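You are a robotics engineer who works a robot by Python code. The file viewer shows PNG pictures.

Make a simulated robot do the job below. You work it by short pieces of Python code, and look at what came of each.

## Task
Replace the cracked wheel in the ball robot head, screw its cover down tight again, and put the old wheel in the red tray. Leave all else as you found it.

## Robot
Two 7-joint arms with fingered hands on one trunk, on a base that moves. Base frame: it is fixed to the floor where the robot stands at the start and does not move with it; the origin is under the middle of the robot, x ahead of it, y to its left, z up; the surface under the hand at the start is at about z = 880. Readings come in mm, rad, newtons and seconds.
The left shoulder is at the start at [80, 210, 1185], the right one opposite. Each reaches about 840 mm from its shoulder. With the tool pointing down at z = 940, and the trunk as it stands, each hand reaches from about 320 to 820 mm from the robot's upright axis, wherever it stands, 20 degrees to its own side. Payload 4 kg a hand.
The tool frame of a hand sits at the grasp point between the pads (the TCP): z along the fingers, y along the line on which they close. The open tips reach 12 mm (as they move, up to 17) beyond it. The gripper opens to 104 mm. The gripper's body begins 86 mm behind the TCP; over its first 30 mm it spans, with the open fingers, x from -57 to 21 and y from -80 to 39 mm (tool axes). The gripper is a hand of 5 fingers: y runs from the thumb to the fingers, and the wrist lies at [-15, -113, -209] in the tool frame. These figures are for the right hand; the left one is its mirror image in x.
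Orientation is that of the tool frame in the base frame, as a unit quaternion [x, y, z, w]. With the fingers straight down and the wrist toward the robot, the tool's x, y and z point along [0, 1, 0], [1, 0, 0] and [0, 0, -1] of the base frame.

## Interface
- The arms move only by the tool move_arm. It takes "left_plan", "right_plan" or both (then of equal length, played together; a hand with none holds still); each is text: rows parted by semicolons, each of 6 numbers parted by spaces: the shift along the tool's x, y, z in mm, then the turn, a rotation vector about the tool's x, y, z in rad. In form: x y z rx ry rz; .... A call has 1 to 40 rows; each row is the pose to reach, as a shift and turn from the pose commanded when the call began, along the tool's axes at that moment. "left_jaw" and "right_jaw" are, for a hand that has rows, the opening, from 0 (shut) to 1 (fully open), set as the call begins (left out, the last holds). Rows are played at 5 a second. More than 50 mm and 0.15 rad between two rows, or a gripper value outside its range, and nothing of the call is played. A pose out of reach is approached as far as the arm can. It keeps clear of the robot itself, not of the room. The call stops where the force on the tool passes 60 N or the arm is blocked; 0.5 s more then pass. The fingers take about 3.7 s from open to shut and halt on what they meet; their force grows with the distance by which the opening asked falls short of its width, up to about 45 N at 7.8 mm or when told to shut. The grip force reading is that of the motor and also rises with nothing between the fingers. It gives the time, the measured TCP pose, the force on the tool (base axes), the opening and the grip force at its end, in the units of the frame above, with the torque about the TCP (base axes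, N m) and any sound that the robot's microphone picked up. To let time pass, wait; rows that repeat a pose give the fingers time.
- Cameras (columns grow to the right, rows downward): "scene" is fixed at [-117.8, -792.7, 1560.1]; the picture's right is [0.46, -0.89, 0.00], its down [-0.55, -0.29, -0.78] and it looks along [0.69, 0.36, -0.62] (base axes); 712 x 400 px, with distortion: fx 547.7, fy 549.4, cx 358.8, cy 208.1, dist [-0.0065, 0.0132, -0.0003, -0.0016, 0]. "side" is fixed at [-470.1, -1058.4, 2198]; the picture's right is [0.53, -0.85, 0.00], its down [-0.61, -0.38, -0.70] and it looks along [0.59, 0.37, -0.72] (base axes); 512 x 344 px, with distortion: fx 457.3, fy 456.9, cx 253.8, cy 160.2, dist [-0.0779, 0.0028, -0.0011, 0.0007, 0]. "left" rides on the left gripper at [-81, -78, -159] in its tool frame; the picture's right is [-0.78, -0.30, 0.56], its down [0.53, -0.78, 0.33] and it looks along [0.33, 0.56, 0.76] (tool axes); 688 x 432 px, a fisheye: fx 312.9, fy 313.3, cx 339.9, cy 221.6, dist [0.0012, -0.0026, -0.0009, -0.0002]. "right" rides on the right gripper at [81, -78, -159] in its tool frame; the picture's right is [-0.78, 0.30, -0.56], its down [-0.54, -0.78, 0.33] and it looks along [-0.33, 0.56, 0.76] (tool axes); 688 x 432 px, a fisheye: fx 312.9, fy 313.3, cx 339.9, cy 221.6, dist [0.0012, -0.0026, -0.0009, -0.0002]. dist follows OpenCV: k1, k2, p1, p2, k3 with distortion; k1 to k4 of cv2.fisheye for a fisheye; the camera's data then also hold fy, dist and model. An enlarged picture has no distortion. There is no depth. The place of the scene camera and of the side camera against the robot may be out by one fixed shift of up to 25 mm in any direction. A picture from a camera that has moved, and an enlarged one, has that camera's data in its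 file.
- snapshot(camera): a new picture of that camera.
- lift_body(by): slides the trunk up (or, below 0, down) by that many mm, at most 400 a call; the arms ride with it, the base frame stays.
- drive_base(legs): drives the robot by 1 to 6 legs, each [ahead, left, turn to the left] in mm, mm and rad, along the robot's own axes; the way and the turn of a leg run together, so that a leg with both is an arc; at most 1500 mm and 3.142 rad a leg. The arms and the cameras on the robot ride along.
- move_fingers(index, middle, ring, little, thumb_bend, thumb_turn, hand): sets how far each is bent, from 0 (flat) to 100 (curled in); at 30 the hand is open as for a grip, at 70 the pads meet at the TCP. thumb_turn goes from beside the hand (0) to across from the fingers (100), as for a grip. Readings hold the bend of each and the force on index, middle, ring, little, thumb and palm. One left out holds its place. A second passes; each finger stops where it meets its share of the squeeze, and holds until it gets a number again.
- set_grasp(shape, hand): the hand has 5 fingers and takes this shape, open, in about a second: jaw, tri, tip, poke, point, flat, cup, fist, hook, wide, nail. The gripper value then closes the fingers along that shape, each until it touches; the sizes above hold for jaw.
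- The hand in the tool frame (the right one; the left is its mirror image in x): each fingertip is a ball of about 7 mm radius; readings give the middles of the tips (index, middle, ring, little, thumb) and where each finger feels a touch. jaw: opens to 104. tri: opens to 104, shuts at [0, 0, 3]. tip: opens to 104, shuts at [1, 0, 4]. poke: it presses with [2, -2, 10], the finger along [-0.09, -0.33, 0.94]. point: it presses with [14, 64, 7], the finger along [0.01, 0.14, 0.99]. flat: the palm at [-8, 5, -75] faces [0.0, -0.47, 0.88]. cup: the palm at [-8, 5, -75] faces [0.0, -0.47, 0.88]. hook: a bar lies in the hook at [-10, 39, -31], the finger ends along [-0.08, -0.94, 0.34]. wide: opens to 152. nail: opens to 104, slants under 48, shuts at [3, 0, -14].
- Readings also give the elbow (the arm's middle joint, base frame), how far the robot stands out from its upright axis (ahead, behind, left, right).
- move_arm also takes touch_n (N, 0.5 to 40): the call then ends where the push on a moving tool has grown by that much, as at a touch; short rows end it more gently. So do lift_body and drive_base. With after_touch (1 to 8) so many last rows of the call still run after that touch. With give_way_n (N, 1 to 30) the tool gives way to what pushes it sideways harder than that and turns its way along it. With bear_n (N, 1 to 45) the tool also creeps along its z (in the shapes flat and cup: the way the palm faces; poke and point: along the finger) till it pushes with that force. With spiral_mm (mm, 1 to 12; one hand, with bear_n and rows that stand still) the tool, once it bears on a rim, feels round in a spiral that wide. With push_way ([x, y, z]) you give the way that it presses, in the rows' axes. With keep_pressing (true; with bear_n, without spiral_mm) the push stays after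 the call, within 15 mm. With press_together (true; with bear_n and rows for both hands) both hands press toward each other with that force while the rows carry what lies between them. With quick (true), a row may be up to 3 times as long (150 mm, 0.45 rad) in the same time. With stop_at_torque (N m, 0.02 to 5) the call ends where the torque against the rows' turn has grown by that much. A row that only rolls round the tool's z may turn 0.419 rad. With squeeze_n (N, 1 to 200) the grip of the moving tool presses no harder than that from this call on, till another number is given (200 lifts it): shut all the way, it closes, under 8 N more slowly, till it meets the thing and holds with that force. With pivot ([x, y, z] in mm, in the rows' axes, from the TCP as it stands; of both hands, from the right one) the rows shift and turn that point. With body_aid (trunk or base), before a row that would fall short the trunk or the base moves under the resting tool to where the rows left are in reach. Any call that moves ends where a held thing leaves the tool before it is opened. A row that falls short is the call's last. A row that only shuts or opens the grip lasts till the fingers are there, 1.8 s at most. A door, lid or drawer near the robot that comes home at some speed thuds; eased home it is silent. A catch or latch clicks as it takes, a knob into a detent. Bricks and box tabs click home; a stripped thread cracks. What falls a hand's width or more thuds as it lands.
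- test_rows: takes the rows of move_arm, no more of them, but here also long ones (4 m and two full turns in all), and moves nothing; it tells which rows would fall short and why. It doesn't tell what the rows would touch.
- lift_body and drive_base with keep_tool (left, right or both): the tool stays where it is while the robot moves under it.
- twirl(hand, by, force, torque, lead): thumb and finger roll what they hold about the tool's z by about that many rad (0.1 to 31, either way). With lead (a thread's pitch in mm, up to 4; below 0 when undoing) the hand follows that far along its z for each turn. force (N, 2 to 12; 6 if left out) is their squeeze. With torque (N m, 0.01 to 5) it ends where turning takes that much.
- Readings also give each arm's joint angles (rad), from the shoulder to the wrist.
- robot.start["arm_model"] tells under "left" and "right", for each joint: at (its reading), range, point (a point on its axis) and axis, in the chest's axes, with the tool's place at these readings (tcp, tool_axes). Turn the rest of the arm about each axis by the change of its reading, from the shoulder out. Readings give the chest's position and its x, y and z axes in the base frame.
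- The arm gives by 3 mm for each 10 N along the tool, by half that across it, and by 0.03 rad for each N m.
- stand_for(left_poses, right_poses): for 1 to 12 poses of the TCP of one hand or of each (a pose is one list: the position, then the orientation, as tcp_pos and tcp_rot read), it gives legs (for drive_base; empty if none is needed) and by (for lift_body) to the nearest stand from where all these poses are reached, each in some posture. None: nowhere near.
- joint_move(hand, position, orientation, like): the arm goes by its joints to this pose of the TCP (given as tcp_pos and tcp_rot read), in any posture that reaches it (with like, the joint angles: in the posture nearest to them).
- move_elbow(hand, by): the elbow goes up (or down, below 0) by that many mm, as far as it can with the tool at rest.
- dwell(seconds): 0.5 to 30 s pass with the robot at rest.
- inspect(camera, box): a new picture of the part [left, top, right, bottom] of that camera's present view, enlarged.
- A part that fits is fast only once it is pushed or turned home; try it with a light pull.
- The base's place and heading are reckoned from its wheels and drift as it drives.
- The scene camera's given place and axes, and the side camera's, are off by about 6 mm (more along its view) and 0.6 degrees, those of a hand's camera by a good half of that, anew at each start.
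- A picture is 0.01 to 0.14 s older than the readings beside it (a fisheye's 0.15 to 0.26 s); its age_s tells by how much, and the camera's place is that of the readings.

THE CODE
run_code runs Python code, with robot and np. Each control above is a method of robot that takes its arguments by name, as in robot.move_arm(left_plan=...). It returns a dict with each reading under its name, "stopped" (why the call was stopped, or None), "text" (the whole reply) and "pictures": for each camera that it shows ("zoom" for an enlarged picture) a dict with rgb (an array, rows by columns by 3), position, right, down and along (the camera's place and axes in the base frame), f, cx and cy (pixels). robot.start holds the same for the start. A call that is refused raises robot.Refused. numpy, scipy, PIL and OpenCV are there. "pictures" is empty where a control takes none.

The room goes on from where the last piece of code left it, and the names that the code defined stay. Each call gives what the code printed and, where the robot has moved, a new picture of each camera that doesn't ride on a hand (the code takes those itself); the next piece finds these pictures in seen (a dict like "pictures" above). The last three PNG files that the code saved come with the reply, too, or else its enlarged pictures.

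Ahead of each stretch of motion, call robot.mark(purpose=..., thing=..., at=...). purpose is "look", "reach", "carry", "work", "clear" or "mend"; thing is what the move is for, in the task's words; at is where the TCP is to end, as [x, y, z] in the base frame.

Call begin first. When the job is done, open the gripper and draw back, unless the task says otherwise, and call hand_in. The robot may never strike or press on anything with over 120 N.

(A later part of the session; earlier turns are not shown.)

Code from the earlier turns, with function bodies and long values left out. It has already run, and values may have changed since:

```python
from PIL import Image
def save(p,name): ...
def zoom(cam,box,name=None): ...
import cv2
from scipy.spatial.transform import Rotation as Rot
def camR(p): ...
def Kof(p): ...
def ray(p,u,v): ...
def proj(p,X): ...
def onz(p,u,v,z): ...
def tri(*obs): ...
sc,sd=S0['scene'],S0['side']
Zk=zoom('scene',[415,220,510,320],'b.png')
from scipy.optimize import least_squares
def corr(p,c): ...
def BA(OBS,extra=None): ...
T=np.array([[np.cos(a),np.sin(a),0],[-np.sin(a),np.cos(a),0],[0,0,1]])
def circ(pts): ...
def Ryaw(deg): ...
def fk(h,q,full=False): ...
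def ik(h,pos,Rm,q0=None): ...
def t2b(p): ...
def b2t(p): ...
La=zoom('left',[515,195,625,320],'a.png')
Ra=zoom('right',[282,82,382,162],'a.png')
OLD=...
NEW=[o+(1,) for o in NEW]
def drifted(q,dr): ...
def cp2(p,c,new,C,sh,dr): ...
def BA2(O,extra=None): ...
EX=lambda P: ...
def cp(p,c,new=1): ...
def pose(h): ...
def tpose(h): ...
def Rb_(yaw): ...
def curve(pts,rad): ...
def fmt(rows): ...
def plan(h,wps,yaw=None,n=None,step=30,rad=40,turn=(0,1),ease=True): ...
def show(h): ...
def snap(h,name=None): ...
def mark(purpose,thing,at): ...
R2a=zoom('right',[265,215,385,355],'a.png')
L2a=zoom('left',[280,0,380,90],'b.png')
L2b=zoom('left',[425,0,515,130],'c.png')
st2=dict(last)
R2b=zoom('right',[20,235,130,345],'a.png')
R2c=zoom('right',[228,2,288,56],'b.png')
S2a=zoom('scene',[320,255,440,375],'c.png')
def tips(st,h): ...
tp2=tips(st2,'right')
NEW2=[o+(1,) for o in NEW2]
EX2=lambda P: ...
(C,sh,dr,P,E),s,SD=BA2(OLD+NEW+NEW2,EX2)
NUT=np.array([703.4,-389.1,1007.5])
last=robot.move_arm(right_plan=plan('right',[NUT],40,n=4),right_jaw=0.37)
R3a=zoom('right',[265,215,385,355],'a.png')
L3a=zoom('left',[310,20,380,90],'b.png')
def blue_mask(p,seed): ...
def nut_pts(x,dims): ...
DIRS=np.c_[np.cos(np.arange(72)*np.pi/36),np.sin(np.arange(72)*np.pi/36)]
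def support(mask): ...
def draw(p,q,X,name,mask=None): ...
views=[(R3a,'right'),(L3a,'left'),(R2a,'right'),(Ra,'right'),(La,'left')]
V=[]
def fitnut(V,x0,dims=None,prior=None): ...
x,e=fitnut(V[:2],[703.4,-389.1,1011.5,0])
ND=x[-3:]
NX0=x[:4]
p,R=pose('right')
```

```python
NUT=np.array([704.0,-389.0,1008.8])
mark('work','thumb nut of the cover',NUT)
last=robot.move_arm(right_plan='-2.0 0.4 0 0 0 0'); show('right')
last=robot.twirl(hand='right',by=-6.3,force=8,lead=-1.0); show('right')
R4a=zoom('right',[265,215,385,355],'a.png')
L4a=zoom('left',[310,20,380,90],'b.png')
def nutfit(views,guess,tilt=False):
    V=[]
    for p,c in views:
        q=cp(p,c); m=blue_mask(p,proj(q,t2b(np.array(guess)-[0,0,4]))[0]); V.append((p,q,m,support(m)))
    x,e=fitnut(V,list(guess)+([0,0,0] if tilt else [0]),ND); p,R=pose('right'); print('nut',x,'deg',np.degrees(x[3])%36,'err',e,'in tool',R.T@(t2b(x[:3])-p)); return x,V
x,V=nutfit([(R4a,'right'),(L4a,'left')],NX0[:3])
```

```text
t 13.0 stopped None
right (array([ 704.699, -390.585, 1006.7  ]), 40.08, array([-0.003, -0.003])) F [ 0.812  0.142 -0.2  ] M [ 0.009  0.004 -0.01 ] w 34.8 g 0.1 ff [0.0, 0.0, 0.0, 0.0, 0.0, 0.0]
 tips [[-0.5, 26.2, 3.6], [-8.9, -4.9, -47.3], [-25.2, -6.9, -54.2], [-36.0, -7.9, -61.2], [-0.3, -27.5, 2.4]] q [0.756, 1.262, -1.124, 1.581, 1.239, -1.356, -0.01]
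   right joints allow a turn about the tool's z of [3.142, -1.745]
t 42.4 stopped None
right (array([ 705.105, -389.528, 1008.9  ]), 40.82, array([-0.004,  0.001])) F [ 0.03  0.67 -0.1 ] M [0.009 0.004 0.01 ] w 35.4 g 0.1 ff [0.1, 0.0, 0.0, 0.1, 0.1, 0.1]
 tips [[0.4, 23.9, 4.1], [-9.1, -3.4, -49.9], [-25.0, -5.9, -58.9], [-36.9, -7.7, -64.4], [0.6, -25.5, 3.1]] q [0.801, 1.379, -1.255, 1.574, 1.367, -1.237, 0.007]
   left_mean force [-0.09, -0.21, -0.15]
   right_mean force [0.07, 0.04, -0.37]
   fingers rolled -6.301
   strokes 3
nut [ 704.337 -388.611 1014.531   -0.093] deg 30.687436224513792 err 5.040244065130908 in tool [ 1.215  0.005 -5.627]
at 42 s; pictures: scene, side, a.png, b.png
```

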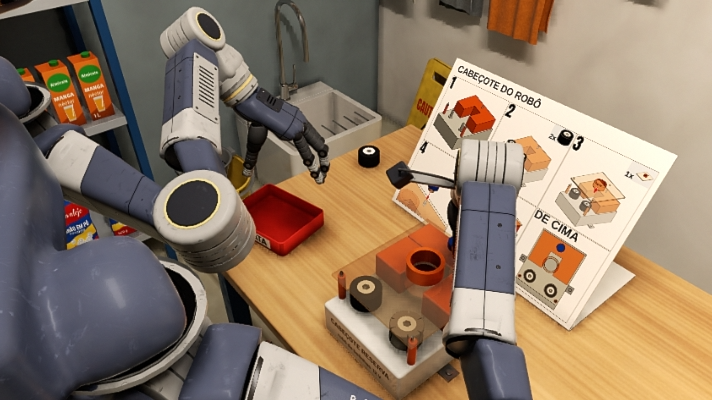

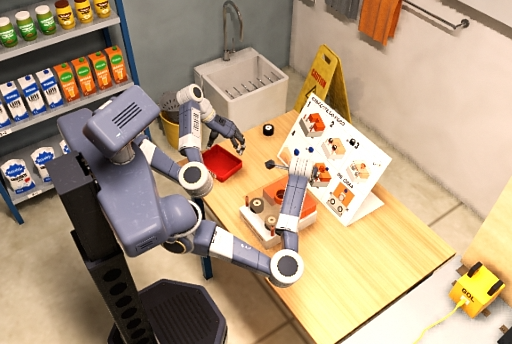

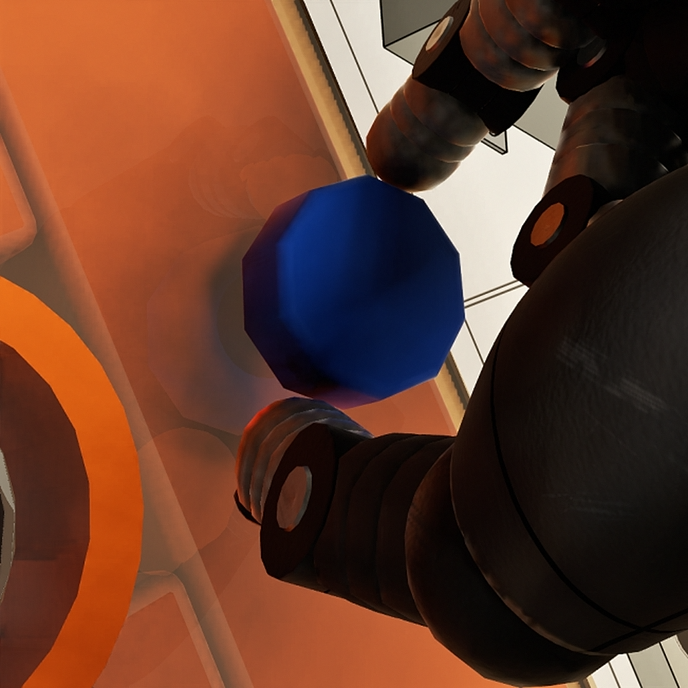

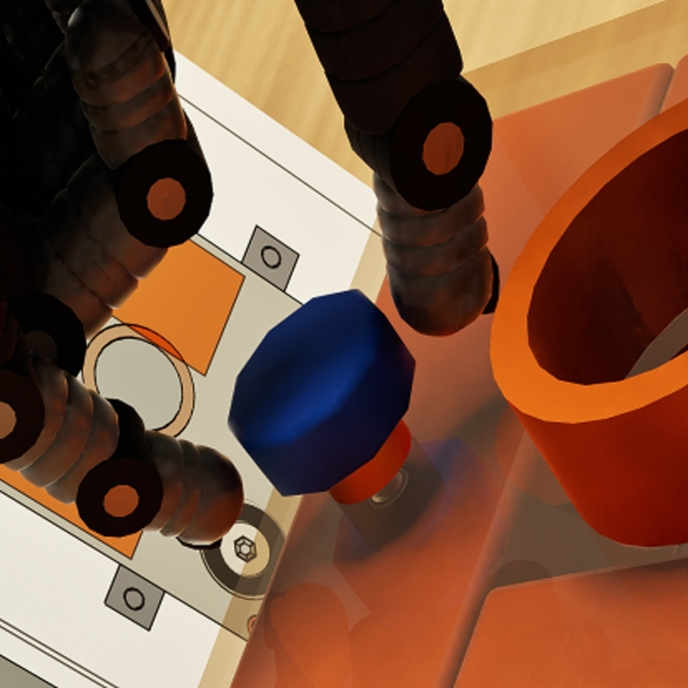

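```python
mark('work','thumb nut of the cover',NUT+[0,0,5])
last=robot.twirl(hand='right',by=-31,force=8,lead=-1.0); show('right')
R5a=zoom('right',[265,215,385,355],'a.png')
L5a=zoom('left',[305,10,380,90],'b.png')
x,V=nutfit([(R5a,'right'),(L5a,'left')],tpose('right')[0]+[0,0,5],True)
```

```text
t 110.7 stopped None
right (array([ 703.5  , -389.367, 1014.3  ]), 120.75, array([-0.013,  0.025])) F [ 0.345 -0.284  0.2  ] M [-0.013  0.005 -0.02 ] w 35.1 g 0.1 ff [0.0, 0.1, 0.0, 0.0, 0.0, 0.0]
 tips [[0.4, 24.8, 3.9], [-8.9, -4.2, -47.6], [-24.7, -5.6, -56.6], [-36.9, -7.7, -64.4], [0.2, -25.6, 3.8]] q [0.4, 1.459, -1.107, 0.759, 1.841, -1.899, -1.618]
   left_mean force [-0.21, 0.07, 0.1]
   right_mean force [-0.1, 0.02, -0.02]
   fingers rolled -17.104
   strokes 6
nut [ 702.876 -389.526 1018.221    0.6      0.096   -0.009] deg 34.34963232641137 err 22.855566094759595 in tool [ 0.611  0.292 -3.916]
at 111 s; pictures: scene, side, a.png, b.png
```

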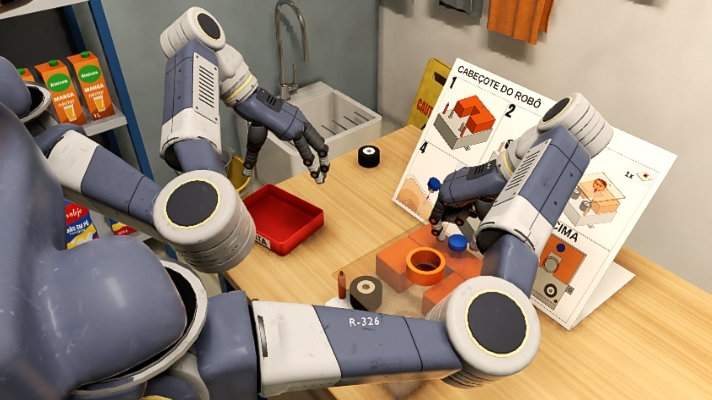

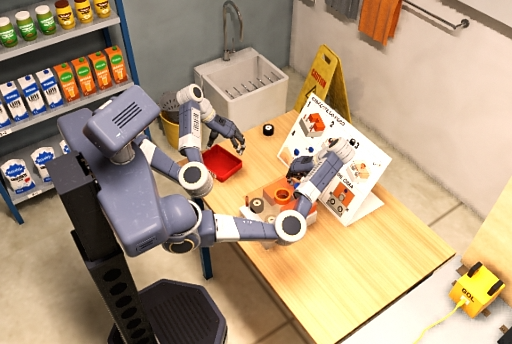

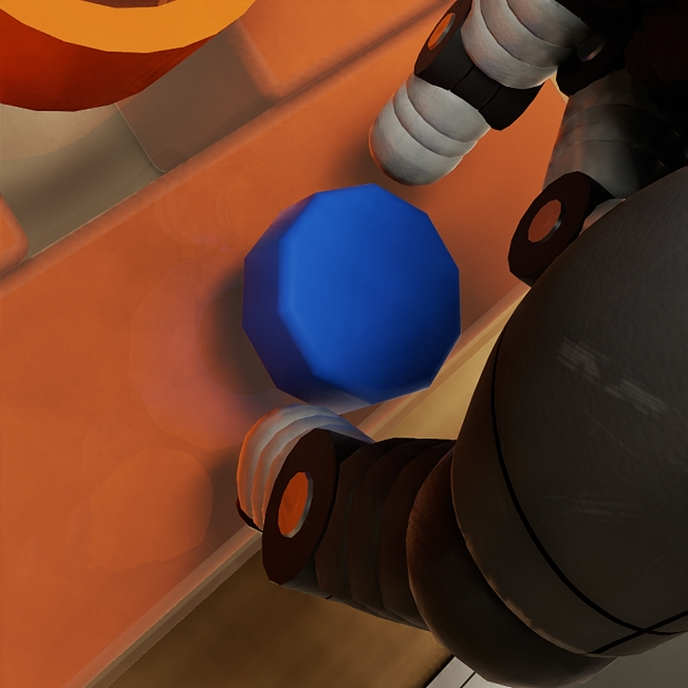

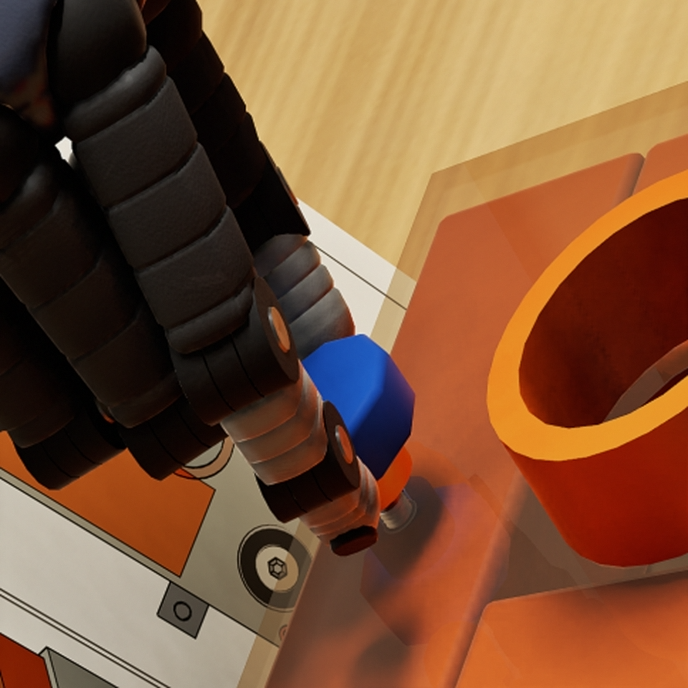

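```python
print(last['text'])
S5=zoom('scene',[420,205,500,270],'a.png')
R5=snap('right','b.png')
S5b=zoom('side',[270,110,400,220],'c.png')
```

```text
t: 110.7
left_tcp_pos: [454.4, -354.4, 1060.8]
left_tcp_rot: [0.983, 0.183, 0.0, -0.001]
left_force: [0.3, -0.2, 0.5]
left_mean force: [-0.21, 0.07, 0.1]
left_ft_torque: [0.0, -0.04, 0.05]
left_gripper_width: 103.9
left_grasp_force: 0.0
left_shape: jaw
left_bend: [30.0, 30.0, 30.0, 30.0, 30.0, 97.0]
left_finger forces: [0.0, 0.1, 0.0, 0.1, 0.0, 0.0]
left_fingertips: [[-6.1, 57.6, 3.4], [10.5, 58.4, 3.3], [28.1, 59.5, 0.5], [42.4, 57.4, -19.5], [0.1, -58.9, 2.2]]
left_joint angles: [-1.058, 1.543, 1.189, 2.075, -1.042, -2.002, -1.56]
left_elbow: [208.9, -424.7, 1174.3]
right_tcp_pos: [484.5, -641.7, 1014.3]
right_tcp_rot: [-0.059, 0.998, 0.014, 0.0]
right_force: [0.2, -0.4, 0.2]
right_mean force: [-0.1, 0.02, -0.02]
right_ft_torque: [-0.01, 0.01, -0.02]
right_gripper_width: 35.1
right_grasp_force: 0.1
right_shape: tip
right_bend: [55.0, 93.0, 96.0, 98.0, 56.0, 100.0]
right_finger forces: [0.0, 0.1, 0.0, 0.0, 0.0, 0.0]
right_fingertips: [[0.4, 24.8, 3.9], [-8.9, -4.2, -47.6], [-24.7, -5.6, -56.6], [-36.9, -7.7, -64.4], [0.2, -25.6, 3.8]]
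right_joint angles: [0.4, 1.459, -1.107, 0.759, 1.841, -1.899, -1.618]
right_elbow: [219.7, -739.4, 1145.9]
trunk travel left (down, up): [-564.0, 276.0]
robot x, y, heading: [36.3, -283.7, -0.41]
stands out: [678.0, 270.0, 297.0, 415.0]
chest position: [41.8, -287.4, 1188.0]
chest axes: [[0.9169, -0.3992, -0.0029], [0.3992, 0.9169, 0.001], [0.0023, -0.0021, 1.0]]
fingers rolled: -17.104
strokes: 6
at 111 s; pictures: a.png, b.png, c.png
```

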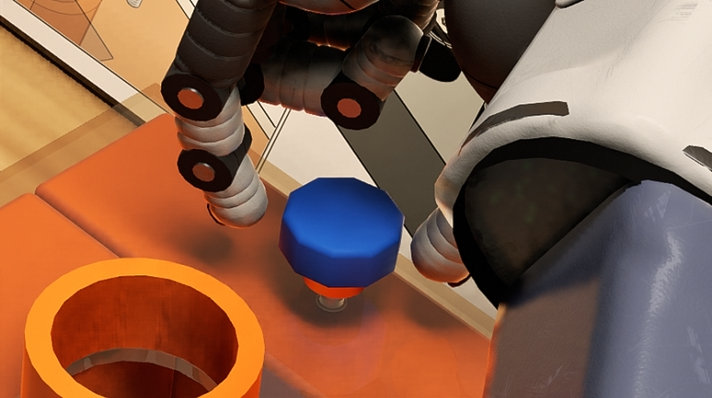

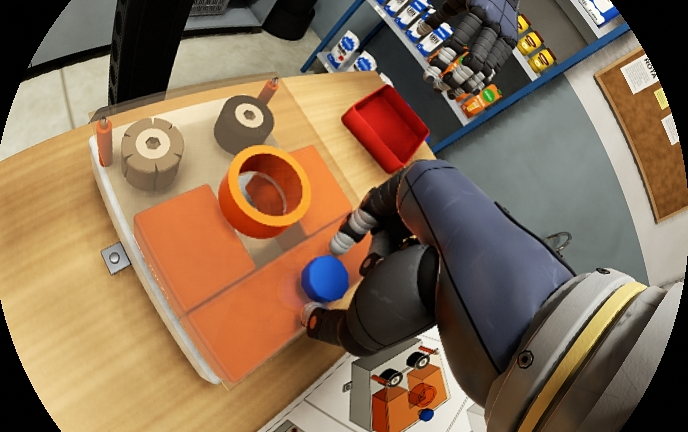

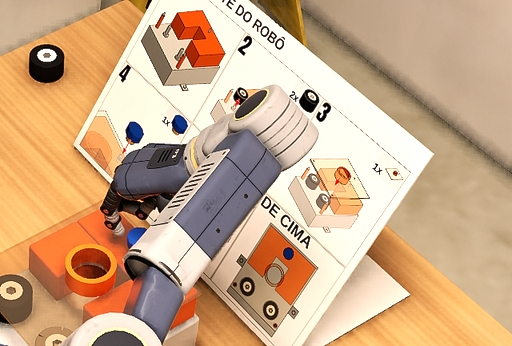

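```python
import re,ast
def cmdpose(h):
    loc=np.array(last[h+'_fingertips']); A=[];B=[]
    for sft in [(0,0,0),(900.3,0,0),(-900.6,0,0),(0,900.2,0),(0,-900.7,0),(0,0,900.4),(0,0,-900.9)]:
        t=robot.test_rows(**{h+'_plan':'%f %f %f 0 0 0'%sft})['text']
        m=re.search(h+r' fingertips at the last pose.*?: (\[\[.*?\]\])',t); A.append(loc+sft);B.append(np.array(ast.literal_eval(m.group(1))))
    A=np.concatenate(A);B=np.concatenate(B); R=Rot.align_vectors(B-B.mean(0),A-A.mean(0))[0].as_matrix(); return B.mean(0)-R@A.mean(0),R
for h in('right','left'):
    p,R=cmdpose(h); R=T@R; print(T@p,np.degrees(np.arctan2(R[1,1],R[0,1])),R[:2,2],tpose(h))
R5b=zoom('right',[80,100,190,195],'a.png')
R5c=zoom('right',[210,68,300,158],'b.png')
R5d=zoom('right',[215,140,320,245],'c.png')
st5=dict(last)
```

```text
[ 703.221 -389.106 1013.756] 120.75544485665581 [-0.013  0.024] (array([ 703.5  , -389.367, 1014.3  ]), 120.75, array([-0.013,  0.025]))
[ 559.779 -139.077 1060.996] -44.93633416426986 [-0.002  0.001] (array([ 559.221, -139.105, 1060.8  ]), -44.93, array([-0.001,  0.002]))
at 111 s; pictures: scene, side, a.png, b.png, c.png
```

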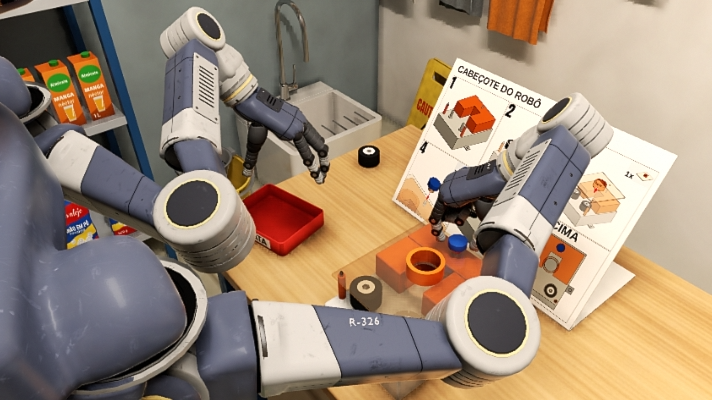

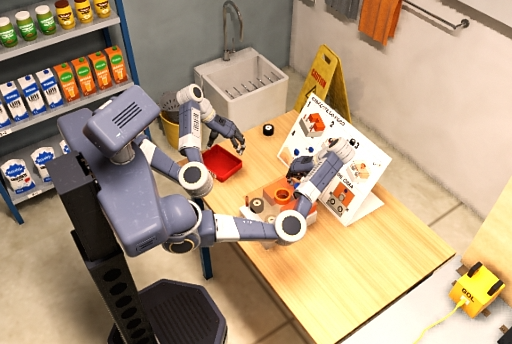

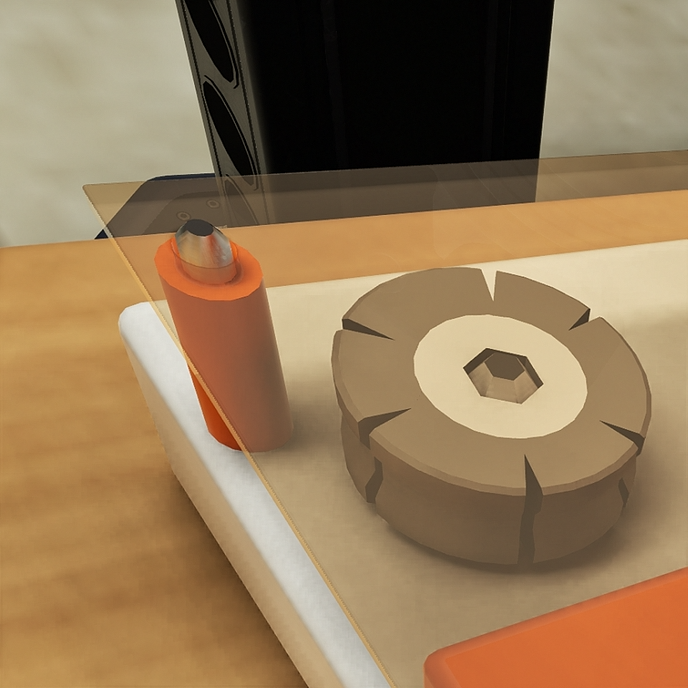

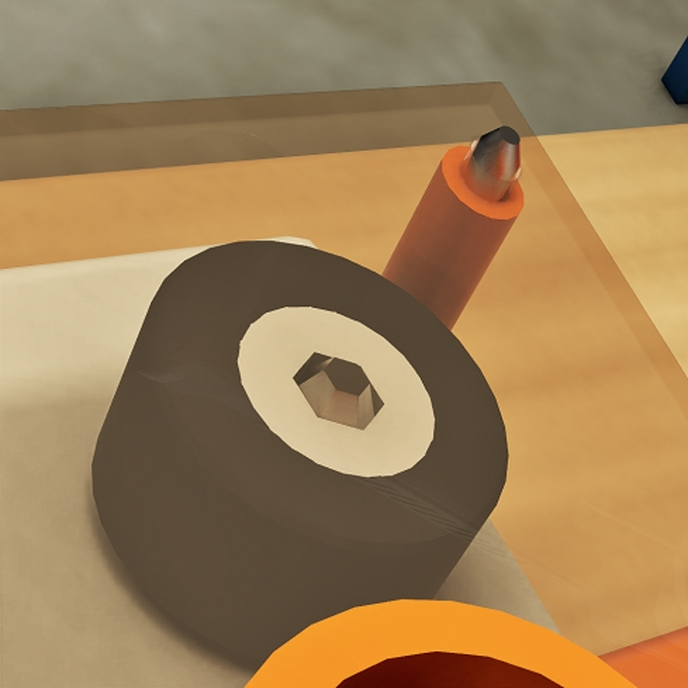

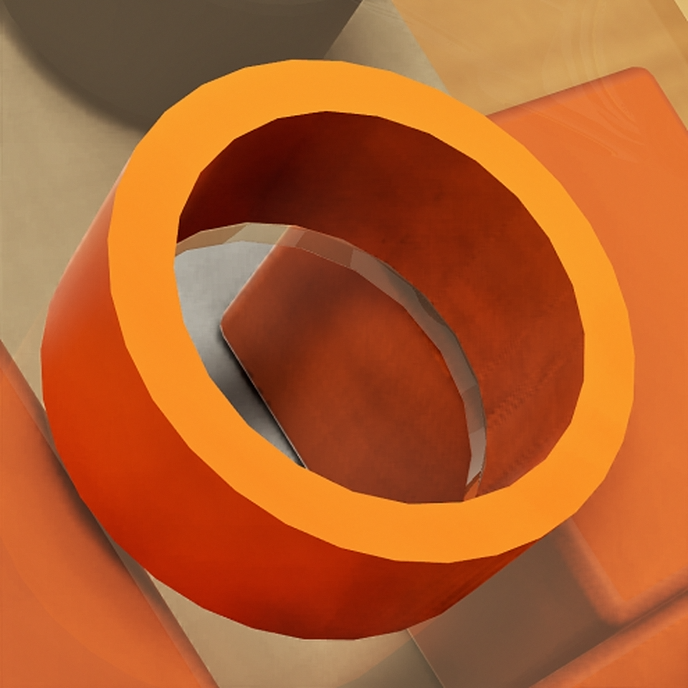

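```python
NEW3=[o+(1,) for o in [('wR','right',R5b,503,375),('pinR','right',R5b,200,228),('covFR','right',R5b,82,185),('wL','right',R5c,338.5,390.5),('pinL','right',R5c,506,135),('covFL','right',R5c,502,82)]]
ALL=[o for o in OLD+NEW+NEW2+NEW3 if o[0]!='nut']
(C,sh,dr,P,E),s,SD=BA2(ALL,EX2)
print(s.cost,C,sh,dr);print(E)
for n in P: print(n,P[n],T@P[n],SD[3][n])
for z in(1013,1015,1017):
  print('ring',circ([T@onz(cp(Ra,'right'),u,v,z) for u,v in[(217,247),(154,305),(208,426),(322,476),(381,405)]])[:2],circ([T@onz(cp(La,'left'),u,v,z) for u,v in[(348,317),(235,385),(247,449),(366,524),(455,522),(524,448),(483,373)]])[:2],circ([T@onz(cp(R5d,'right'),u,v,z) for u,v in[(328,111),(205,167),(174,260),(211,375),(355,492),(463,502),(580,390),(570,281),(479,166)]])[:2])
print('tight');x,V=nutfit([(R3a,'right'),(L3a,'left'),(Zk,'scene')],NX0[:3])
print('now');x,V=nutfit([(R5a,'right'),(S5,'scene')],NX0[:3]+[0,0,4])
```

```text
29.360259737375756 {'right': array([ 4.791,  0.377,  1.949, -0.   , -0.002, -0.001]), 'left': array([ 0.358,  1.188,  2.499, -0.004,  0.002,  0.013]), 'scene': array([-1.917,  0.855, -1.291, -0.004,  0.003,  0.009]), 'side': array([ 1.626, -1.1  , -0.65 , -0.005,  0.003, -0.003])} [-6.022 -1.166  7.464] [0.338 0.145 0.009]
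[[-0.122  0.033  0.198 -0.    -0.001  0.   ]
 [-0.023 -0.115 -0.454  0.001 -0.    -0.   ]
 [ 0.289 -0.326  0.055  0.     0.001  0.   ]
 [ 0.369  0.004  0.285  0.     0.001 -0.   ]
 [-0.102  0.087  0.02  -0.001 -0.     0.   ]
 [-0.294  0.333  0.041 -0.001 -0.001  0.001]
 [ 0.014  0.024 -0.032 -0.     0.    -0.   ]]
baseFRb [ 278.813 -643.762  878.554] [ 516.409 -474.856  878.554] [1.391 1.085 2.222]
blkFLt [ 427.988 -531.977  986.856] [ 607.268 -312.087  986.856] [5.989 1.288 5.802]
blkFRb [ 367.644 -676.513  941.978] [ 610.884 -468.672  941.978] [1.644 0.874 2.282]
bolt [ 352.204 -689.459  886.894] [ 602.038 -486.776  886.894] [1.638 1.033 2.705]
covBL [ 539.258 -572.847  991.35 ] [ 725.545 -304.201  991.35 ] [1.903 1.066 1.017]
covBR [ 470.701 -727.24   991.273] [ 725.662 -473.13   991.273] [1.318 0.939 0.889]
covFL [ 357.438 -494.492  991.417] [ 527.573 -306.514  991.417] [0.52  0.507 0.845]
covFR [ 290.417 -649.406  991.079] [ 529.305 -475.296  991.079] [0.656 0.588 0.855]
i2 [ 514.416 -632.803 1034.575] [ 727.217 -369.078 1034.575] [0.416 0.385 0.457]
pinL [ 364.571 -507.181  995.652] [ 539.248 -315.208  995.652] [0.505 0.485 0.814]
pinR [ 304.997 -646.273  995.686] [ 541.353 -466.506  995.686] [0.597 0.538 0.812]
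shL [ 676.971 -446.82   887.727] [ 800.143 -133.078  887.727] [10.217  4.551  9.055]
spare [ 783.219 -339.719  913.861] [853.685   7.962 913.861] [1.878 1.196 1.769]
t2 [ 454.183 -649.713 1034.44 ] [ 679.057 -409.011 1034.44 ] [0.469 0.507 0.691]
tBL [ 981.958 -356.742  878.733] [1042.185   73.19   878.733] [3.952 2.537 2.345]
tFL [ 434.608 -120.77   878.063] [446.176  66.31  878.063] [2.112 1.898 2.277]
tabA [ 359.167 -702.884  883.469] [ 613.857 -496.211  883.469] [1.671 1.107 2.691]
tabB [ 338.341 -693.622  883.44 ] [ 591.065 -496.215  883.44 ] [1.543 1.058 2.689]
wL [ 370.415 -544.503  976.008] [ 559.758 -346.933  976.008] [0.488 0.46  0.834]
wR [ 335.859 -624.919  976.052] [ 560.871 -434.452  976.052] [0.55  0.506 0.835]
ring (array([ 637.566, -389.367]), np.float64(21.992664476391383)) (array([ 636.114, -392.167]), np.float64(21.997527970772417)) (array([ 634.297, -387.313]), np.float64(22.165769356627404))
ring (array([ 635.343, -390.037]), np.float64(21.801210162088154)) (array([ 636.063, -391.73 ]), np.float64(21.843270181667915)) (array([ 634.858, -388.696]), np.float64(21.885588364035748))
ring (array([ 633.12 , -390.708]), np.float64(21.60975584781136)) (array([ 636.011, -391.293]), np.float64(21.68901239255549)) (array([ 635.419, -390.079]), np.float64(21.605407371466786))
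tight
nut [ 704.133 -388.962 1013.558    0.633] deg 0.29668841198272844 err 2.2232133980523545 in tool [-0.749  0.003  0.744]
now
nut [ 702.744 -389.014 1018.07     0.566] deg 32.44973622224093 err 7.323680749655737 in tool [ 0.463  0.795 -3.75 ]
at 111 s; pictures: none, as the robot has not moved
```

```python
def plan(h,wps,yaw=None,n=None,step=30,rad=40,turn=(0,1),ease=True,base=None):
    p0,R0_=cmdpose(h) if base is None else base; pts,s=curve([p0]+[t2b(w) for w in wps],rad)
    rv=np.zeros(3) if yaw is None else Rot.from_matrix(R0_.T@Rb_(yaw)).as_rotvec()
    if n is None: n=int(max(2,np.ceil(1.5*max(s[-1]/step,np.linalg.norm(rv)/(turn[1]-turn[0])/0.14))))
    rows=[]
    for i in range(1,n+1):
        t=i/n; e=3*t*t-2*t**3 if ease else t
        p=np.array([np.interp(e*s[-1],s,pts[:,k]) for k in range(3)]); w=np.clip((e-turn[0])/(turn[1]-turn[0]),0,1)
        rows.append(np.r_[R0_.T@(p-p0),rv*w])
    return fmt(rows)
mark('work','thumb nut of the cover',[703.3,-389,1017])
last=robot.move_arm(right_plan=plan('right',[[703.3,-389.0,1014.0]],35)); show('right')
last=robot.twirl(hand='right',by=-16,force=8,lead=-1.0); show('right')
R6a=zoom('right',[265,215,385,355],'a.png')
L6a=zoom('left',[305,10,380,90],'b.png')
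S6=zoom('scene',[420,205,500,270],'c.png')
```

```text
t 114.5 stopped None
right (array([ 703.531, -389.681, 1014.1  ]), 35.02, array([0.002, 0.001])) F [-0.102  0.721  0.4  ] M [-0.005 -0.013 -0.01 ] w 35.1 g 0.1 ff [0.1, 0.0, 0.0, 0.0, 0.1, 0.0]
 tips [[0.4, 24.8, 3.9], [-8.9, -4.2, -47.6], [-24.6, -6.8, -56.6], [-36.2, -8.6, -62.1], [0.2, -25.6, 3.8]] q [0.794, 1.356, -1.225, 1.623, 1.265, -1.274, 0.147]
   right joints allow a turn about the tool's z of [2.967, -1.92]
t 131.7 stopped it has come off its thread and is still held
right (array([ 702.251, -388.281, 1019.   ]), 125.35, array([0.003, 0.006])) F [ 1.543  0.468 -0.7  ] M [0.006 0.036 0.   ] w 24.2 g 7.6 ff [7.7, 0.1, 0.0, 0.0, 7.8, 0.0]
 tips [[0.0, 18.4, 4.4], [-8.9, -1.7, -58.0], [-25.4, -4.2, -65.7], [-37.1, -5.5, -71.1], [-1.2, -19.3, 3.1]] q [0.367, 1.47, -1.072, 0.735, 1.789, -1.953, -1.681]
   right_touch [[0.0, 14.2, 3.7], None, None, None, [-0.5, -13.9, 2.8]]
   fingers rolled -4.712
   strokes 3
at 132 s; pictures: scene, side, a.png, b.png, c.png
```

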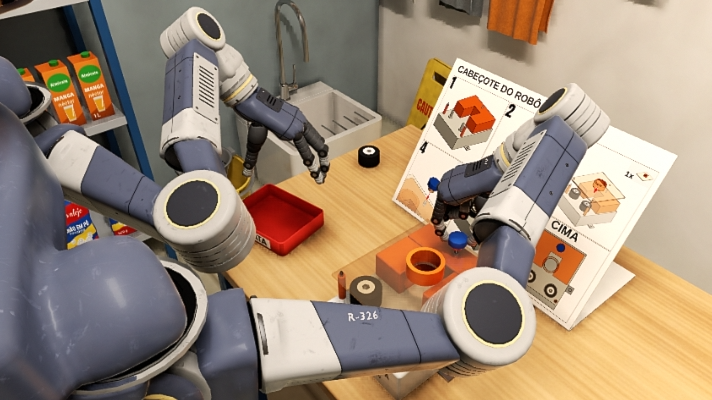

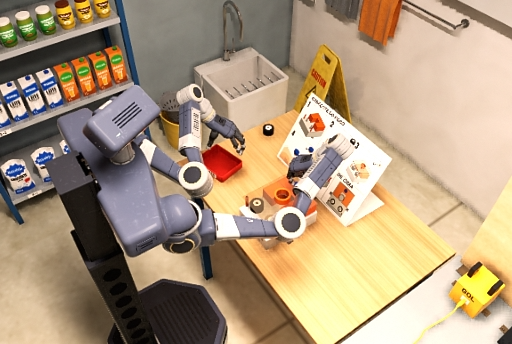

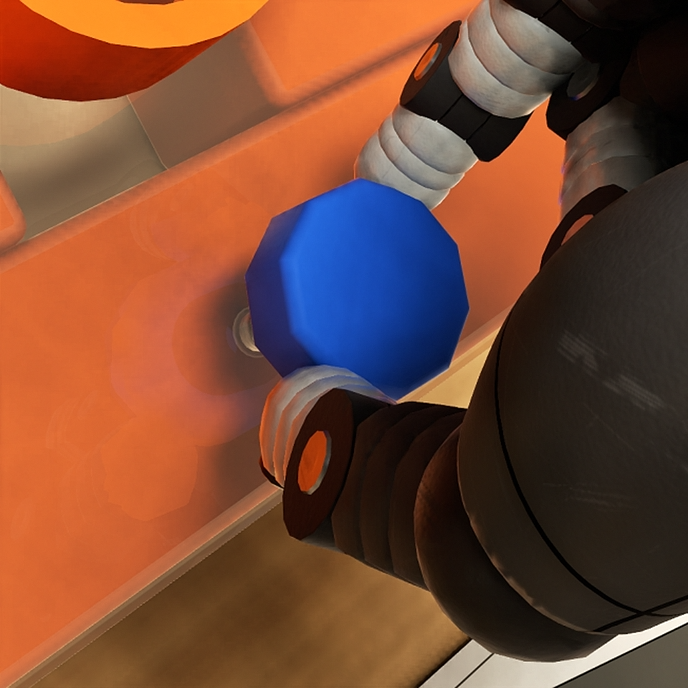

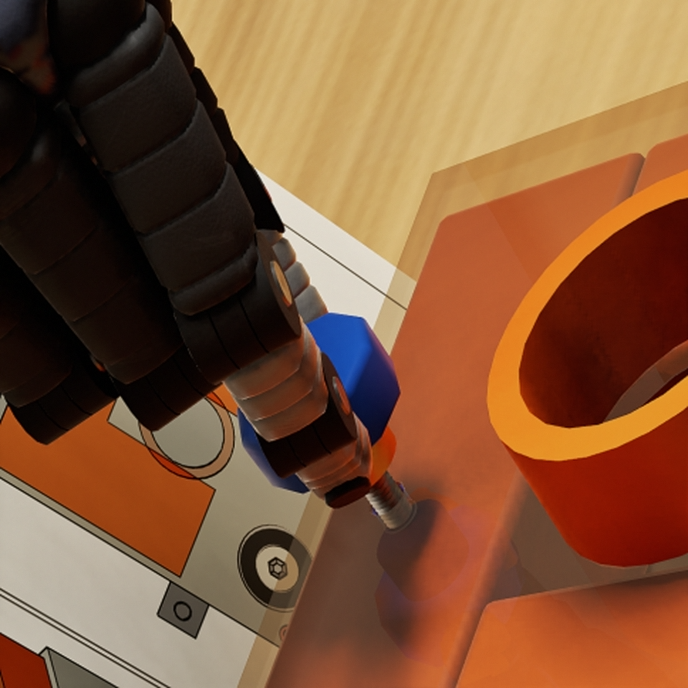

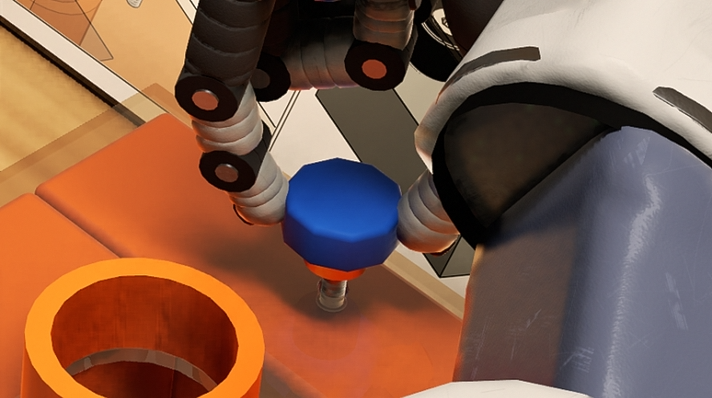

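```python
st6=dict(last)
x,V=nutfit([(R6a,'right'),(S6,'scene')],NX0[:3]+[0,0,10],True)
print('stud base',T@tri((cp(S6,'scene'),331,304),(cp(L6a,'left'),400,515))[0])
PARK=np.array([650,-590,897.5])
rp=plan('right',[[702.3,-388.5,1050],[670,-560,1050],[650,-590,990],[650,-590,906]],40,rad=[18,50,40],turn=(0.04,0.8),n=20)
print(robot.test_rows(right_plan=rp)['text'])
q0=np.array(last['left_joint angles'])
def toch(p,R): 
    Cc=np.array(last['chest axes']); return Cc@(t2b(p)-last['chest position']),Cc@Rb_(R)
def fromch(p): return T@(np.array(last['chest axes']).T@p+last['chest position'])
for p,y in [([560,-140,1060],-45),([561,-434.5,1020],-50),([561,-434.5,965],-50),([583,-50,905],-35),([854,8,900],-35)]:
    for qq in (q0,np.array([0.5,1.3,-1.2,1.5,0.9,-1.3,0.5])):
        q,e,el=ik('left',*toch(p,y),qq); print(p,y,q.round(2),round(e,1),fromch(el).round())
```

```text
nut [ 703.763 -387.951 1022.26     0.221    0.078   -0.029] deg 12.666683423065288 err 2.2390172866200495 in tool [-1.445 -0.595 -3.253]
stud base [ 703.488 -388.879  986.799]
every row is in reach
right fingertips at the last pose, as now bent (base frame): [[372.0, -798.0, 902.0], [355.0, -812.0, 964.0], [357.0, -828.0, 972.0], [359.0, -840.0, 976.0], [335.0, -809.0, 903.0]]
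[560, -140, 1060] -45 [-1.15  1.83  1.36  2.07 -1.25 -1.72 -1.68] 0.0 [ 334. -306. 1260.]
[560, -140, 1060] -45 [ 0.91  1.52 -1.18  2.07  1.48 -1.34  0.36] 0.0 [ 398.  217. 1163.]
[561, -434.5, 1020] -50 [-1.41  1.15  0.87  1.51 -0.63 -1.62 -0.52] 0.0 [ 260. -299. 1052.]
[561, -434.5, 1020] -50 [-0.13  1.47 -1.31  1.51  1.02 -1.33  0.73] 0.0 [ 529.  -49. 1152.]
[561, -434.5, 965] -50 [-0.12  1.34 -1.37  1.52  0.9  -1.26  0.74] 0.0 [ 522.  -44. 1114.]
[561, -434.5, 965] -50 [-0.12  1.34 -1.37  1.52  0.9  -1.26  0.74] 0.0 [ 522.  -44. 1114.]
[583, -50, 905] -35 [-0.8   1.49  1.82  2.03 -0.77 -1.59 -1.92] 0.0 [ 427. -260. 1167.]
[583, -50, 905] -35 [ 1.28  1.08 -1.58  2.02  1.06 -1.13  0.08] 0.0 [ 285.  227. 1046.]
[854, 8, 900] -35 [-0.05  1.23  0.95  0.64 -0.3  -1.33 -1.13] 0.0 [ 509.  -61. 1077.]
[854, 8, 900] -35 [ 0.45  1.22 -0.88  0.64  1.19 -1.12 -0.67] 0.0 [ 472.  105. 1071.]
at 132 s; pictures: scene, side
```

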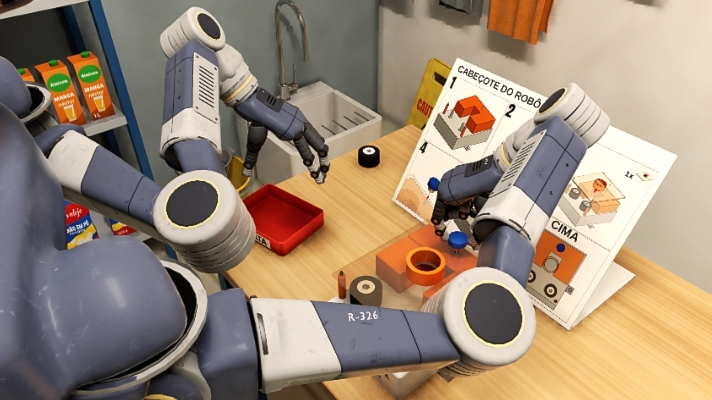

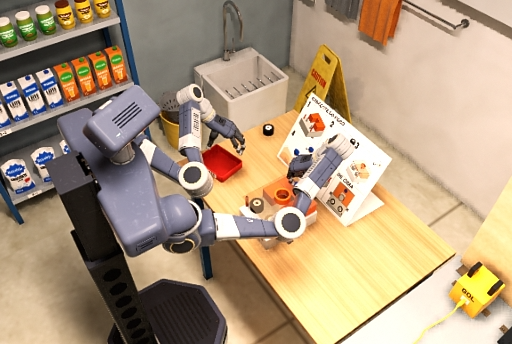

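```python
mark('carry','thumb nut of the cover',PARK)
last=robot.move_arm(right_plan=rp); show('right')
if last['stopped'] is None and last['right_gripper_width']>20:
    last=robot.move_arm(right_plan=plan('right',[[650,-590,891]],40,n=10,ease=False),touch_n=2.0); show('right')
R7=snap('right','a.png')
R7a=zoom('right',[265,215,385,355],'b.png')
S7=zoom('scene',[455,290,555,380],'c.png')
```

```text
t 136.1 stopped None
right (array([ 650.297, -589.358,  906.4  ]), 40.24, array([-0.001,  0.004])) F [ 0.345 -0.284  0.   ] M [-0.005 -0.013  0.01 ] w 32.2 g 45.2 ff [28.7, 0.0, 0.0, 0.1, 28.7, 0.0]
 tips [[-0.6, 31.8, 1.5], [-8.6, -2.9, -59.2], [-25.1, -3.7, -65.3], [-37.1, -4.9, -69.9], [-4.9, -3.4, -1.7]] q [1.278, 0.99, -1.164, 1.51, 1.335, -1.36, -0.665]
   right_touch [[-0.4, 29.6, 1.8], None, None, None, [-4.3, 0.3, -0.9]]
   right joints allow a turn about the tool's z of [1.92, -2.443]
t 138.4 stopped stopped in row 9 (right hand): the force on the tool changed by as much as was asked; the commanded pose now lies on the row's line, as far along as the tool got
right (array([ 650.581, -589.998,  897.5  ]), 40.24, array([-0.001,  0.004])) F [ 0.396 -0.152  1.4  ] M [ 0.026 -0.01   0.03 ] w 31.2 g 45.1 ff [27.7, 0.0, 0.0, 0.0, 27.7, 0.1]
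 tips [[-1.1, 30.9, 0.5], [-8.6, -2.9, -59.2], [-25.1, -3.7, -65.3], [-37.1, -4.9, -69.9], [0.9, -6.0, -0.6]] q [1.279, 0.97, -1.173, 1.501, 1.323, -1.349, -0.682]
   right_touch [[-0.9, 26.6, 1.6], None, None, None, [1.0, -0.5, -0.5]]
   right joints allow a turn about the tool's z of [1.92, -2.443]
   stopped in row 9 (right hand) the force on the tool changed by as much as was asked; the commanded pose now lies on the row's line, as far along as the tool got
at 138 s; pictures: scene, side, a.png, b.png, c.png
```

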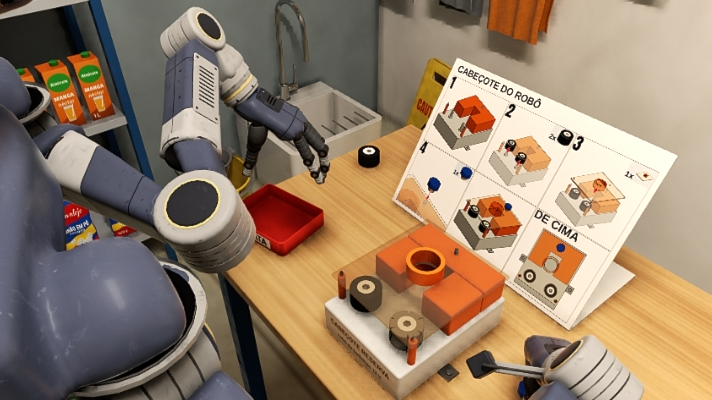

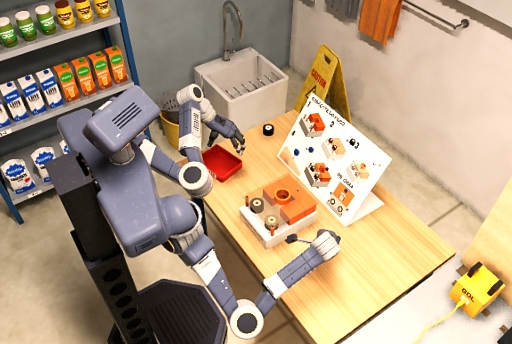

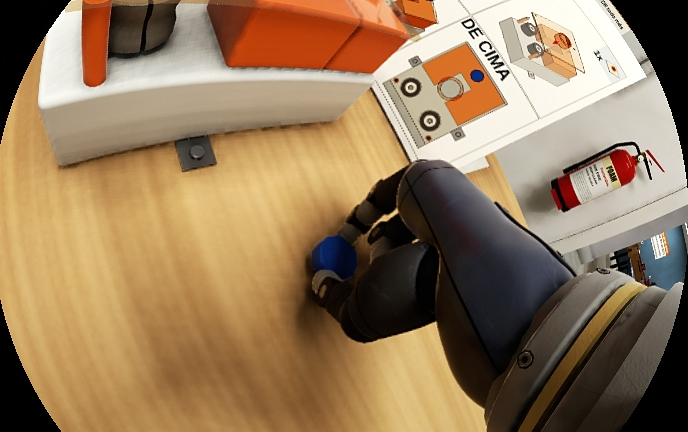

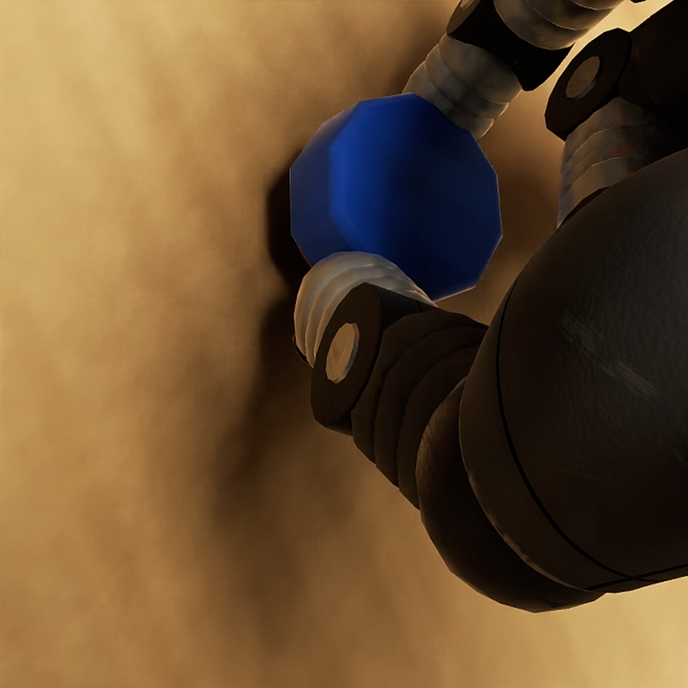

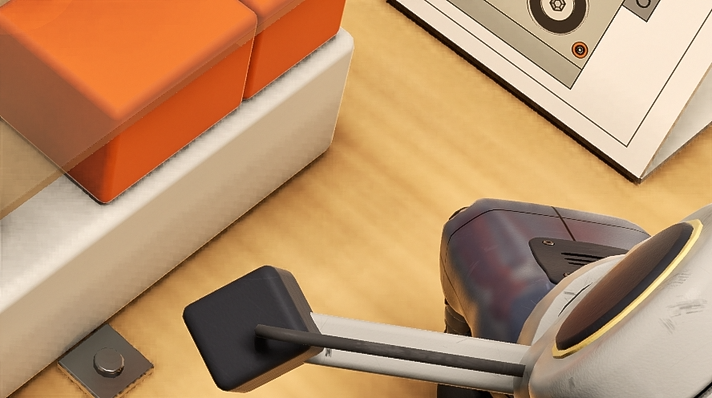

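```python
print(proj(cp(sd,'side'),t2b([660,-582,895])),proj(cp(sc,'scene'),t2b([660,-582,895])))
D7=zoom('side',[308,240,348,267],'a.png')
S7=zoom('scene',[495,362,563,400],'b.png')
x,V=nutfit([(R7a,'right')],[660,-582,902],True)
S7s=zoom('scene',[435,235,480,265],'c.png')
```

```text
[[320.062 250.673]] [[528.889 391.977]]
nut [ 661.763 -580.026  903.556    0.442   -0.052    0.017] deg 25.32989856964311 err 6.6073288569502555 in tool [ 0.411 14.989 -6.024]
at 138 s; pictures: a.png, b.png, c.png
```

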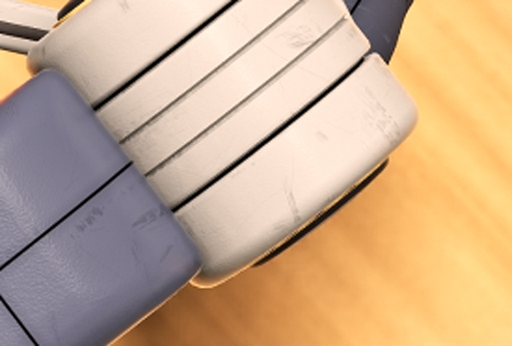

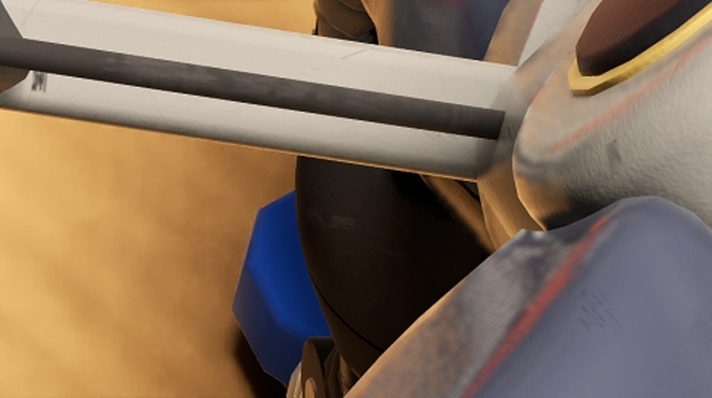

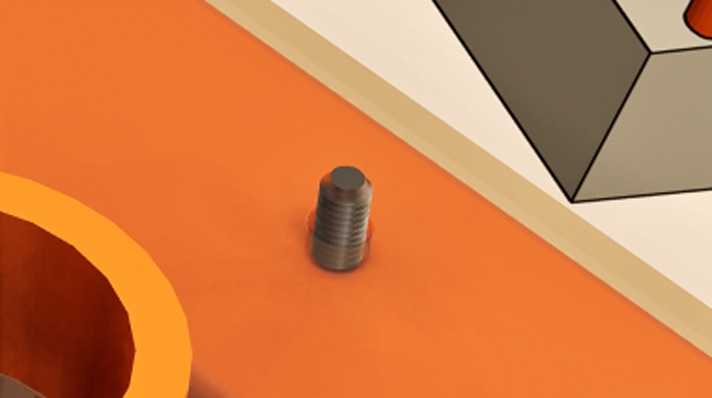

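```python
mark('carry','thumb nut of the cover',PARK)
last=robot.move_arm(right_plan='0 0 -1.5 0 0 0; 0 0 -2.5 0 0 0; 0 0 -3 0 0 0',right_jaw=0,squeeze_n=6); show('right')
R7a=zoom('right',[265,215,385,355],'b.png')
x,V=nutfit([(R7a,'right')],T@tips(last,'right')[[0,4]].mean(0)+[0,0,6],True)
```

```text
t 139.4 stopped None
right (array([ 649.465, -589.947,  900.4  ]), 40.24, array([-0.001,  0.004])) F [0.426 0.518 0.3  ] M [ 0.016 -0.037 -0.01 ] w 22.3 g 4.2 ff [8.6, 0.1, 0.0, 0.0, 8.8, 0.0]
 tips [[-0.4, 15.0, 2.8], [-8.9, -1.9, -59.6], [-25.6, -4.2, -66.1], [-36.5, -4.6, -70.5], [-1.5, -22.2, 4.1]] q [1.279, 0.976, -1.168, 1.508, 1.325, -1.356, -0.674]
   right_touch [[0.2, 12.2, 3.5], None, None, None, [0.0, -17.2, 4.0]]
   right joints allow a turn about the tool's z of [1.92, -2.443]
nut [ 648.177 -592.938  904.958    0.234    0.007   -0.179] deg 13.429394461876427 err 2.2958001408139177 in tool [-1.433 -2.906 -4.57 ]
at 139 s; pictures: scene, side, b.png
```

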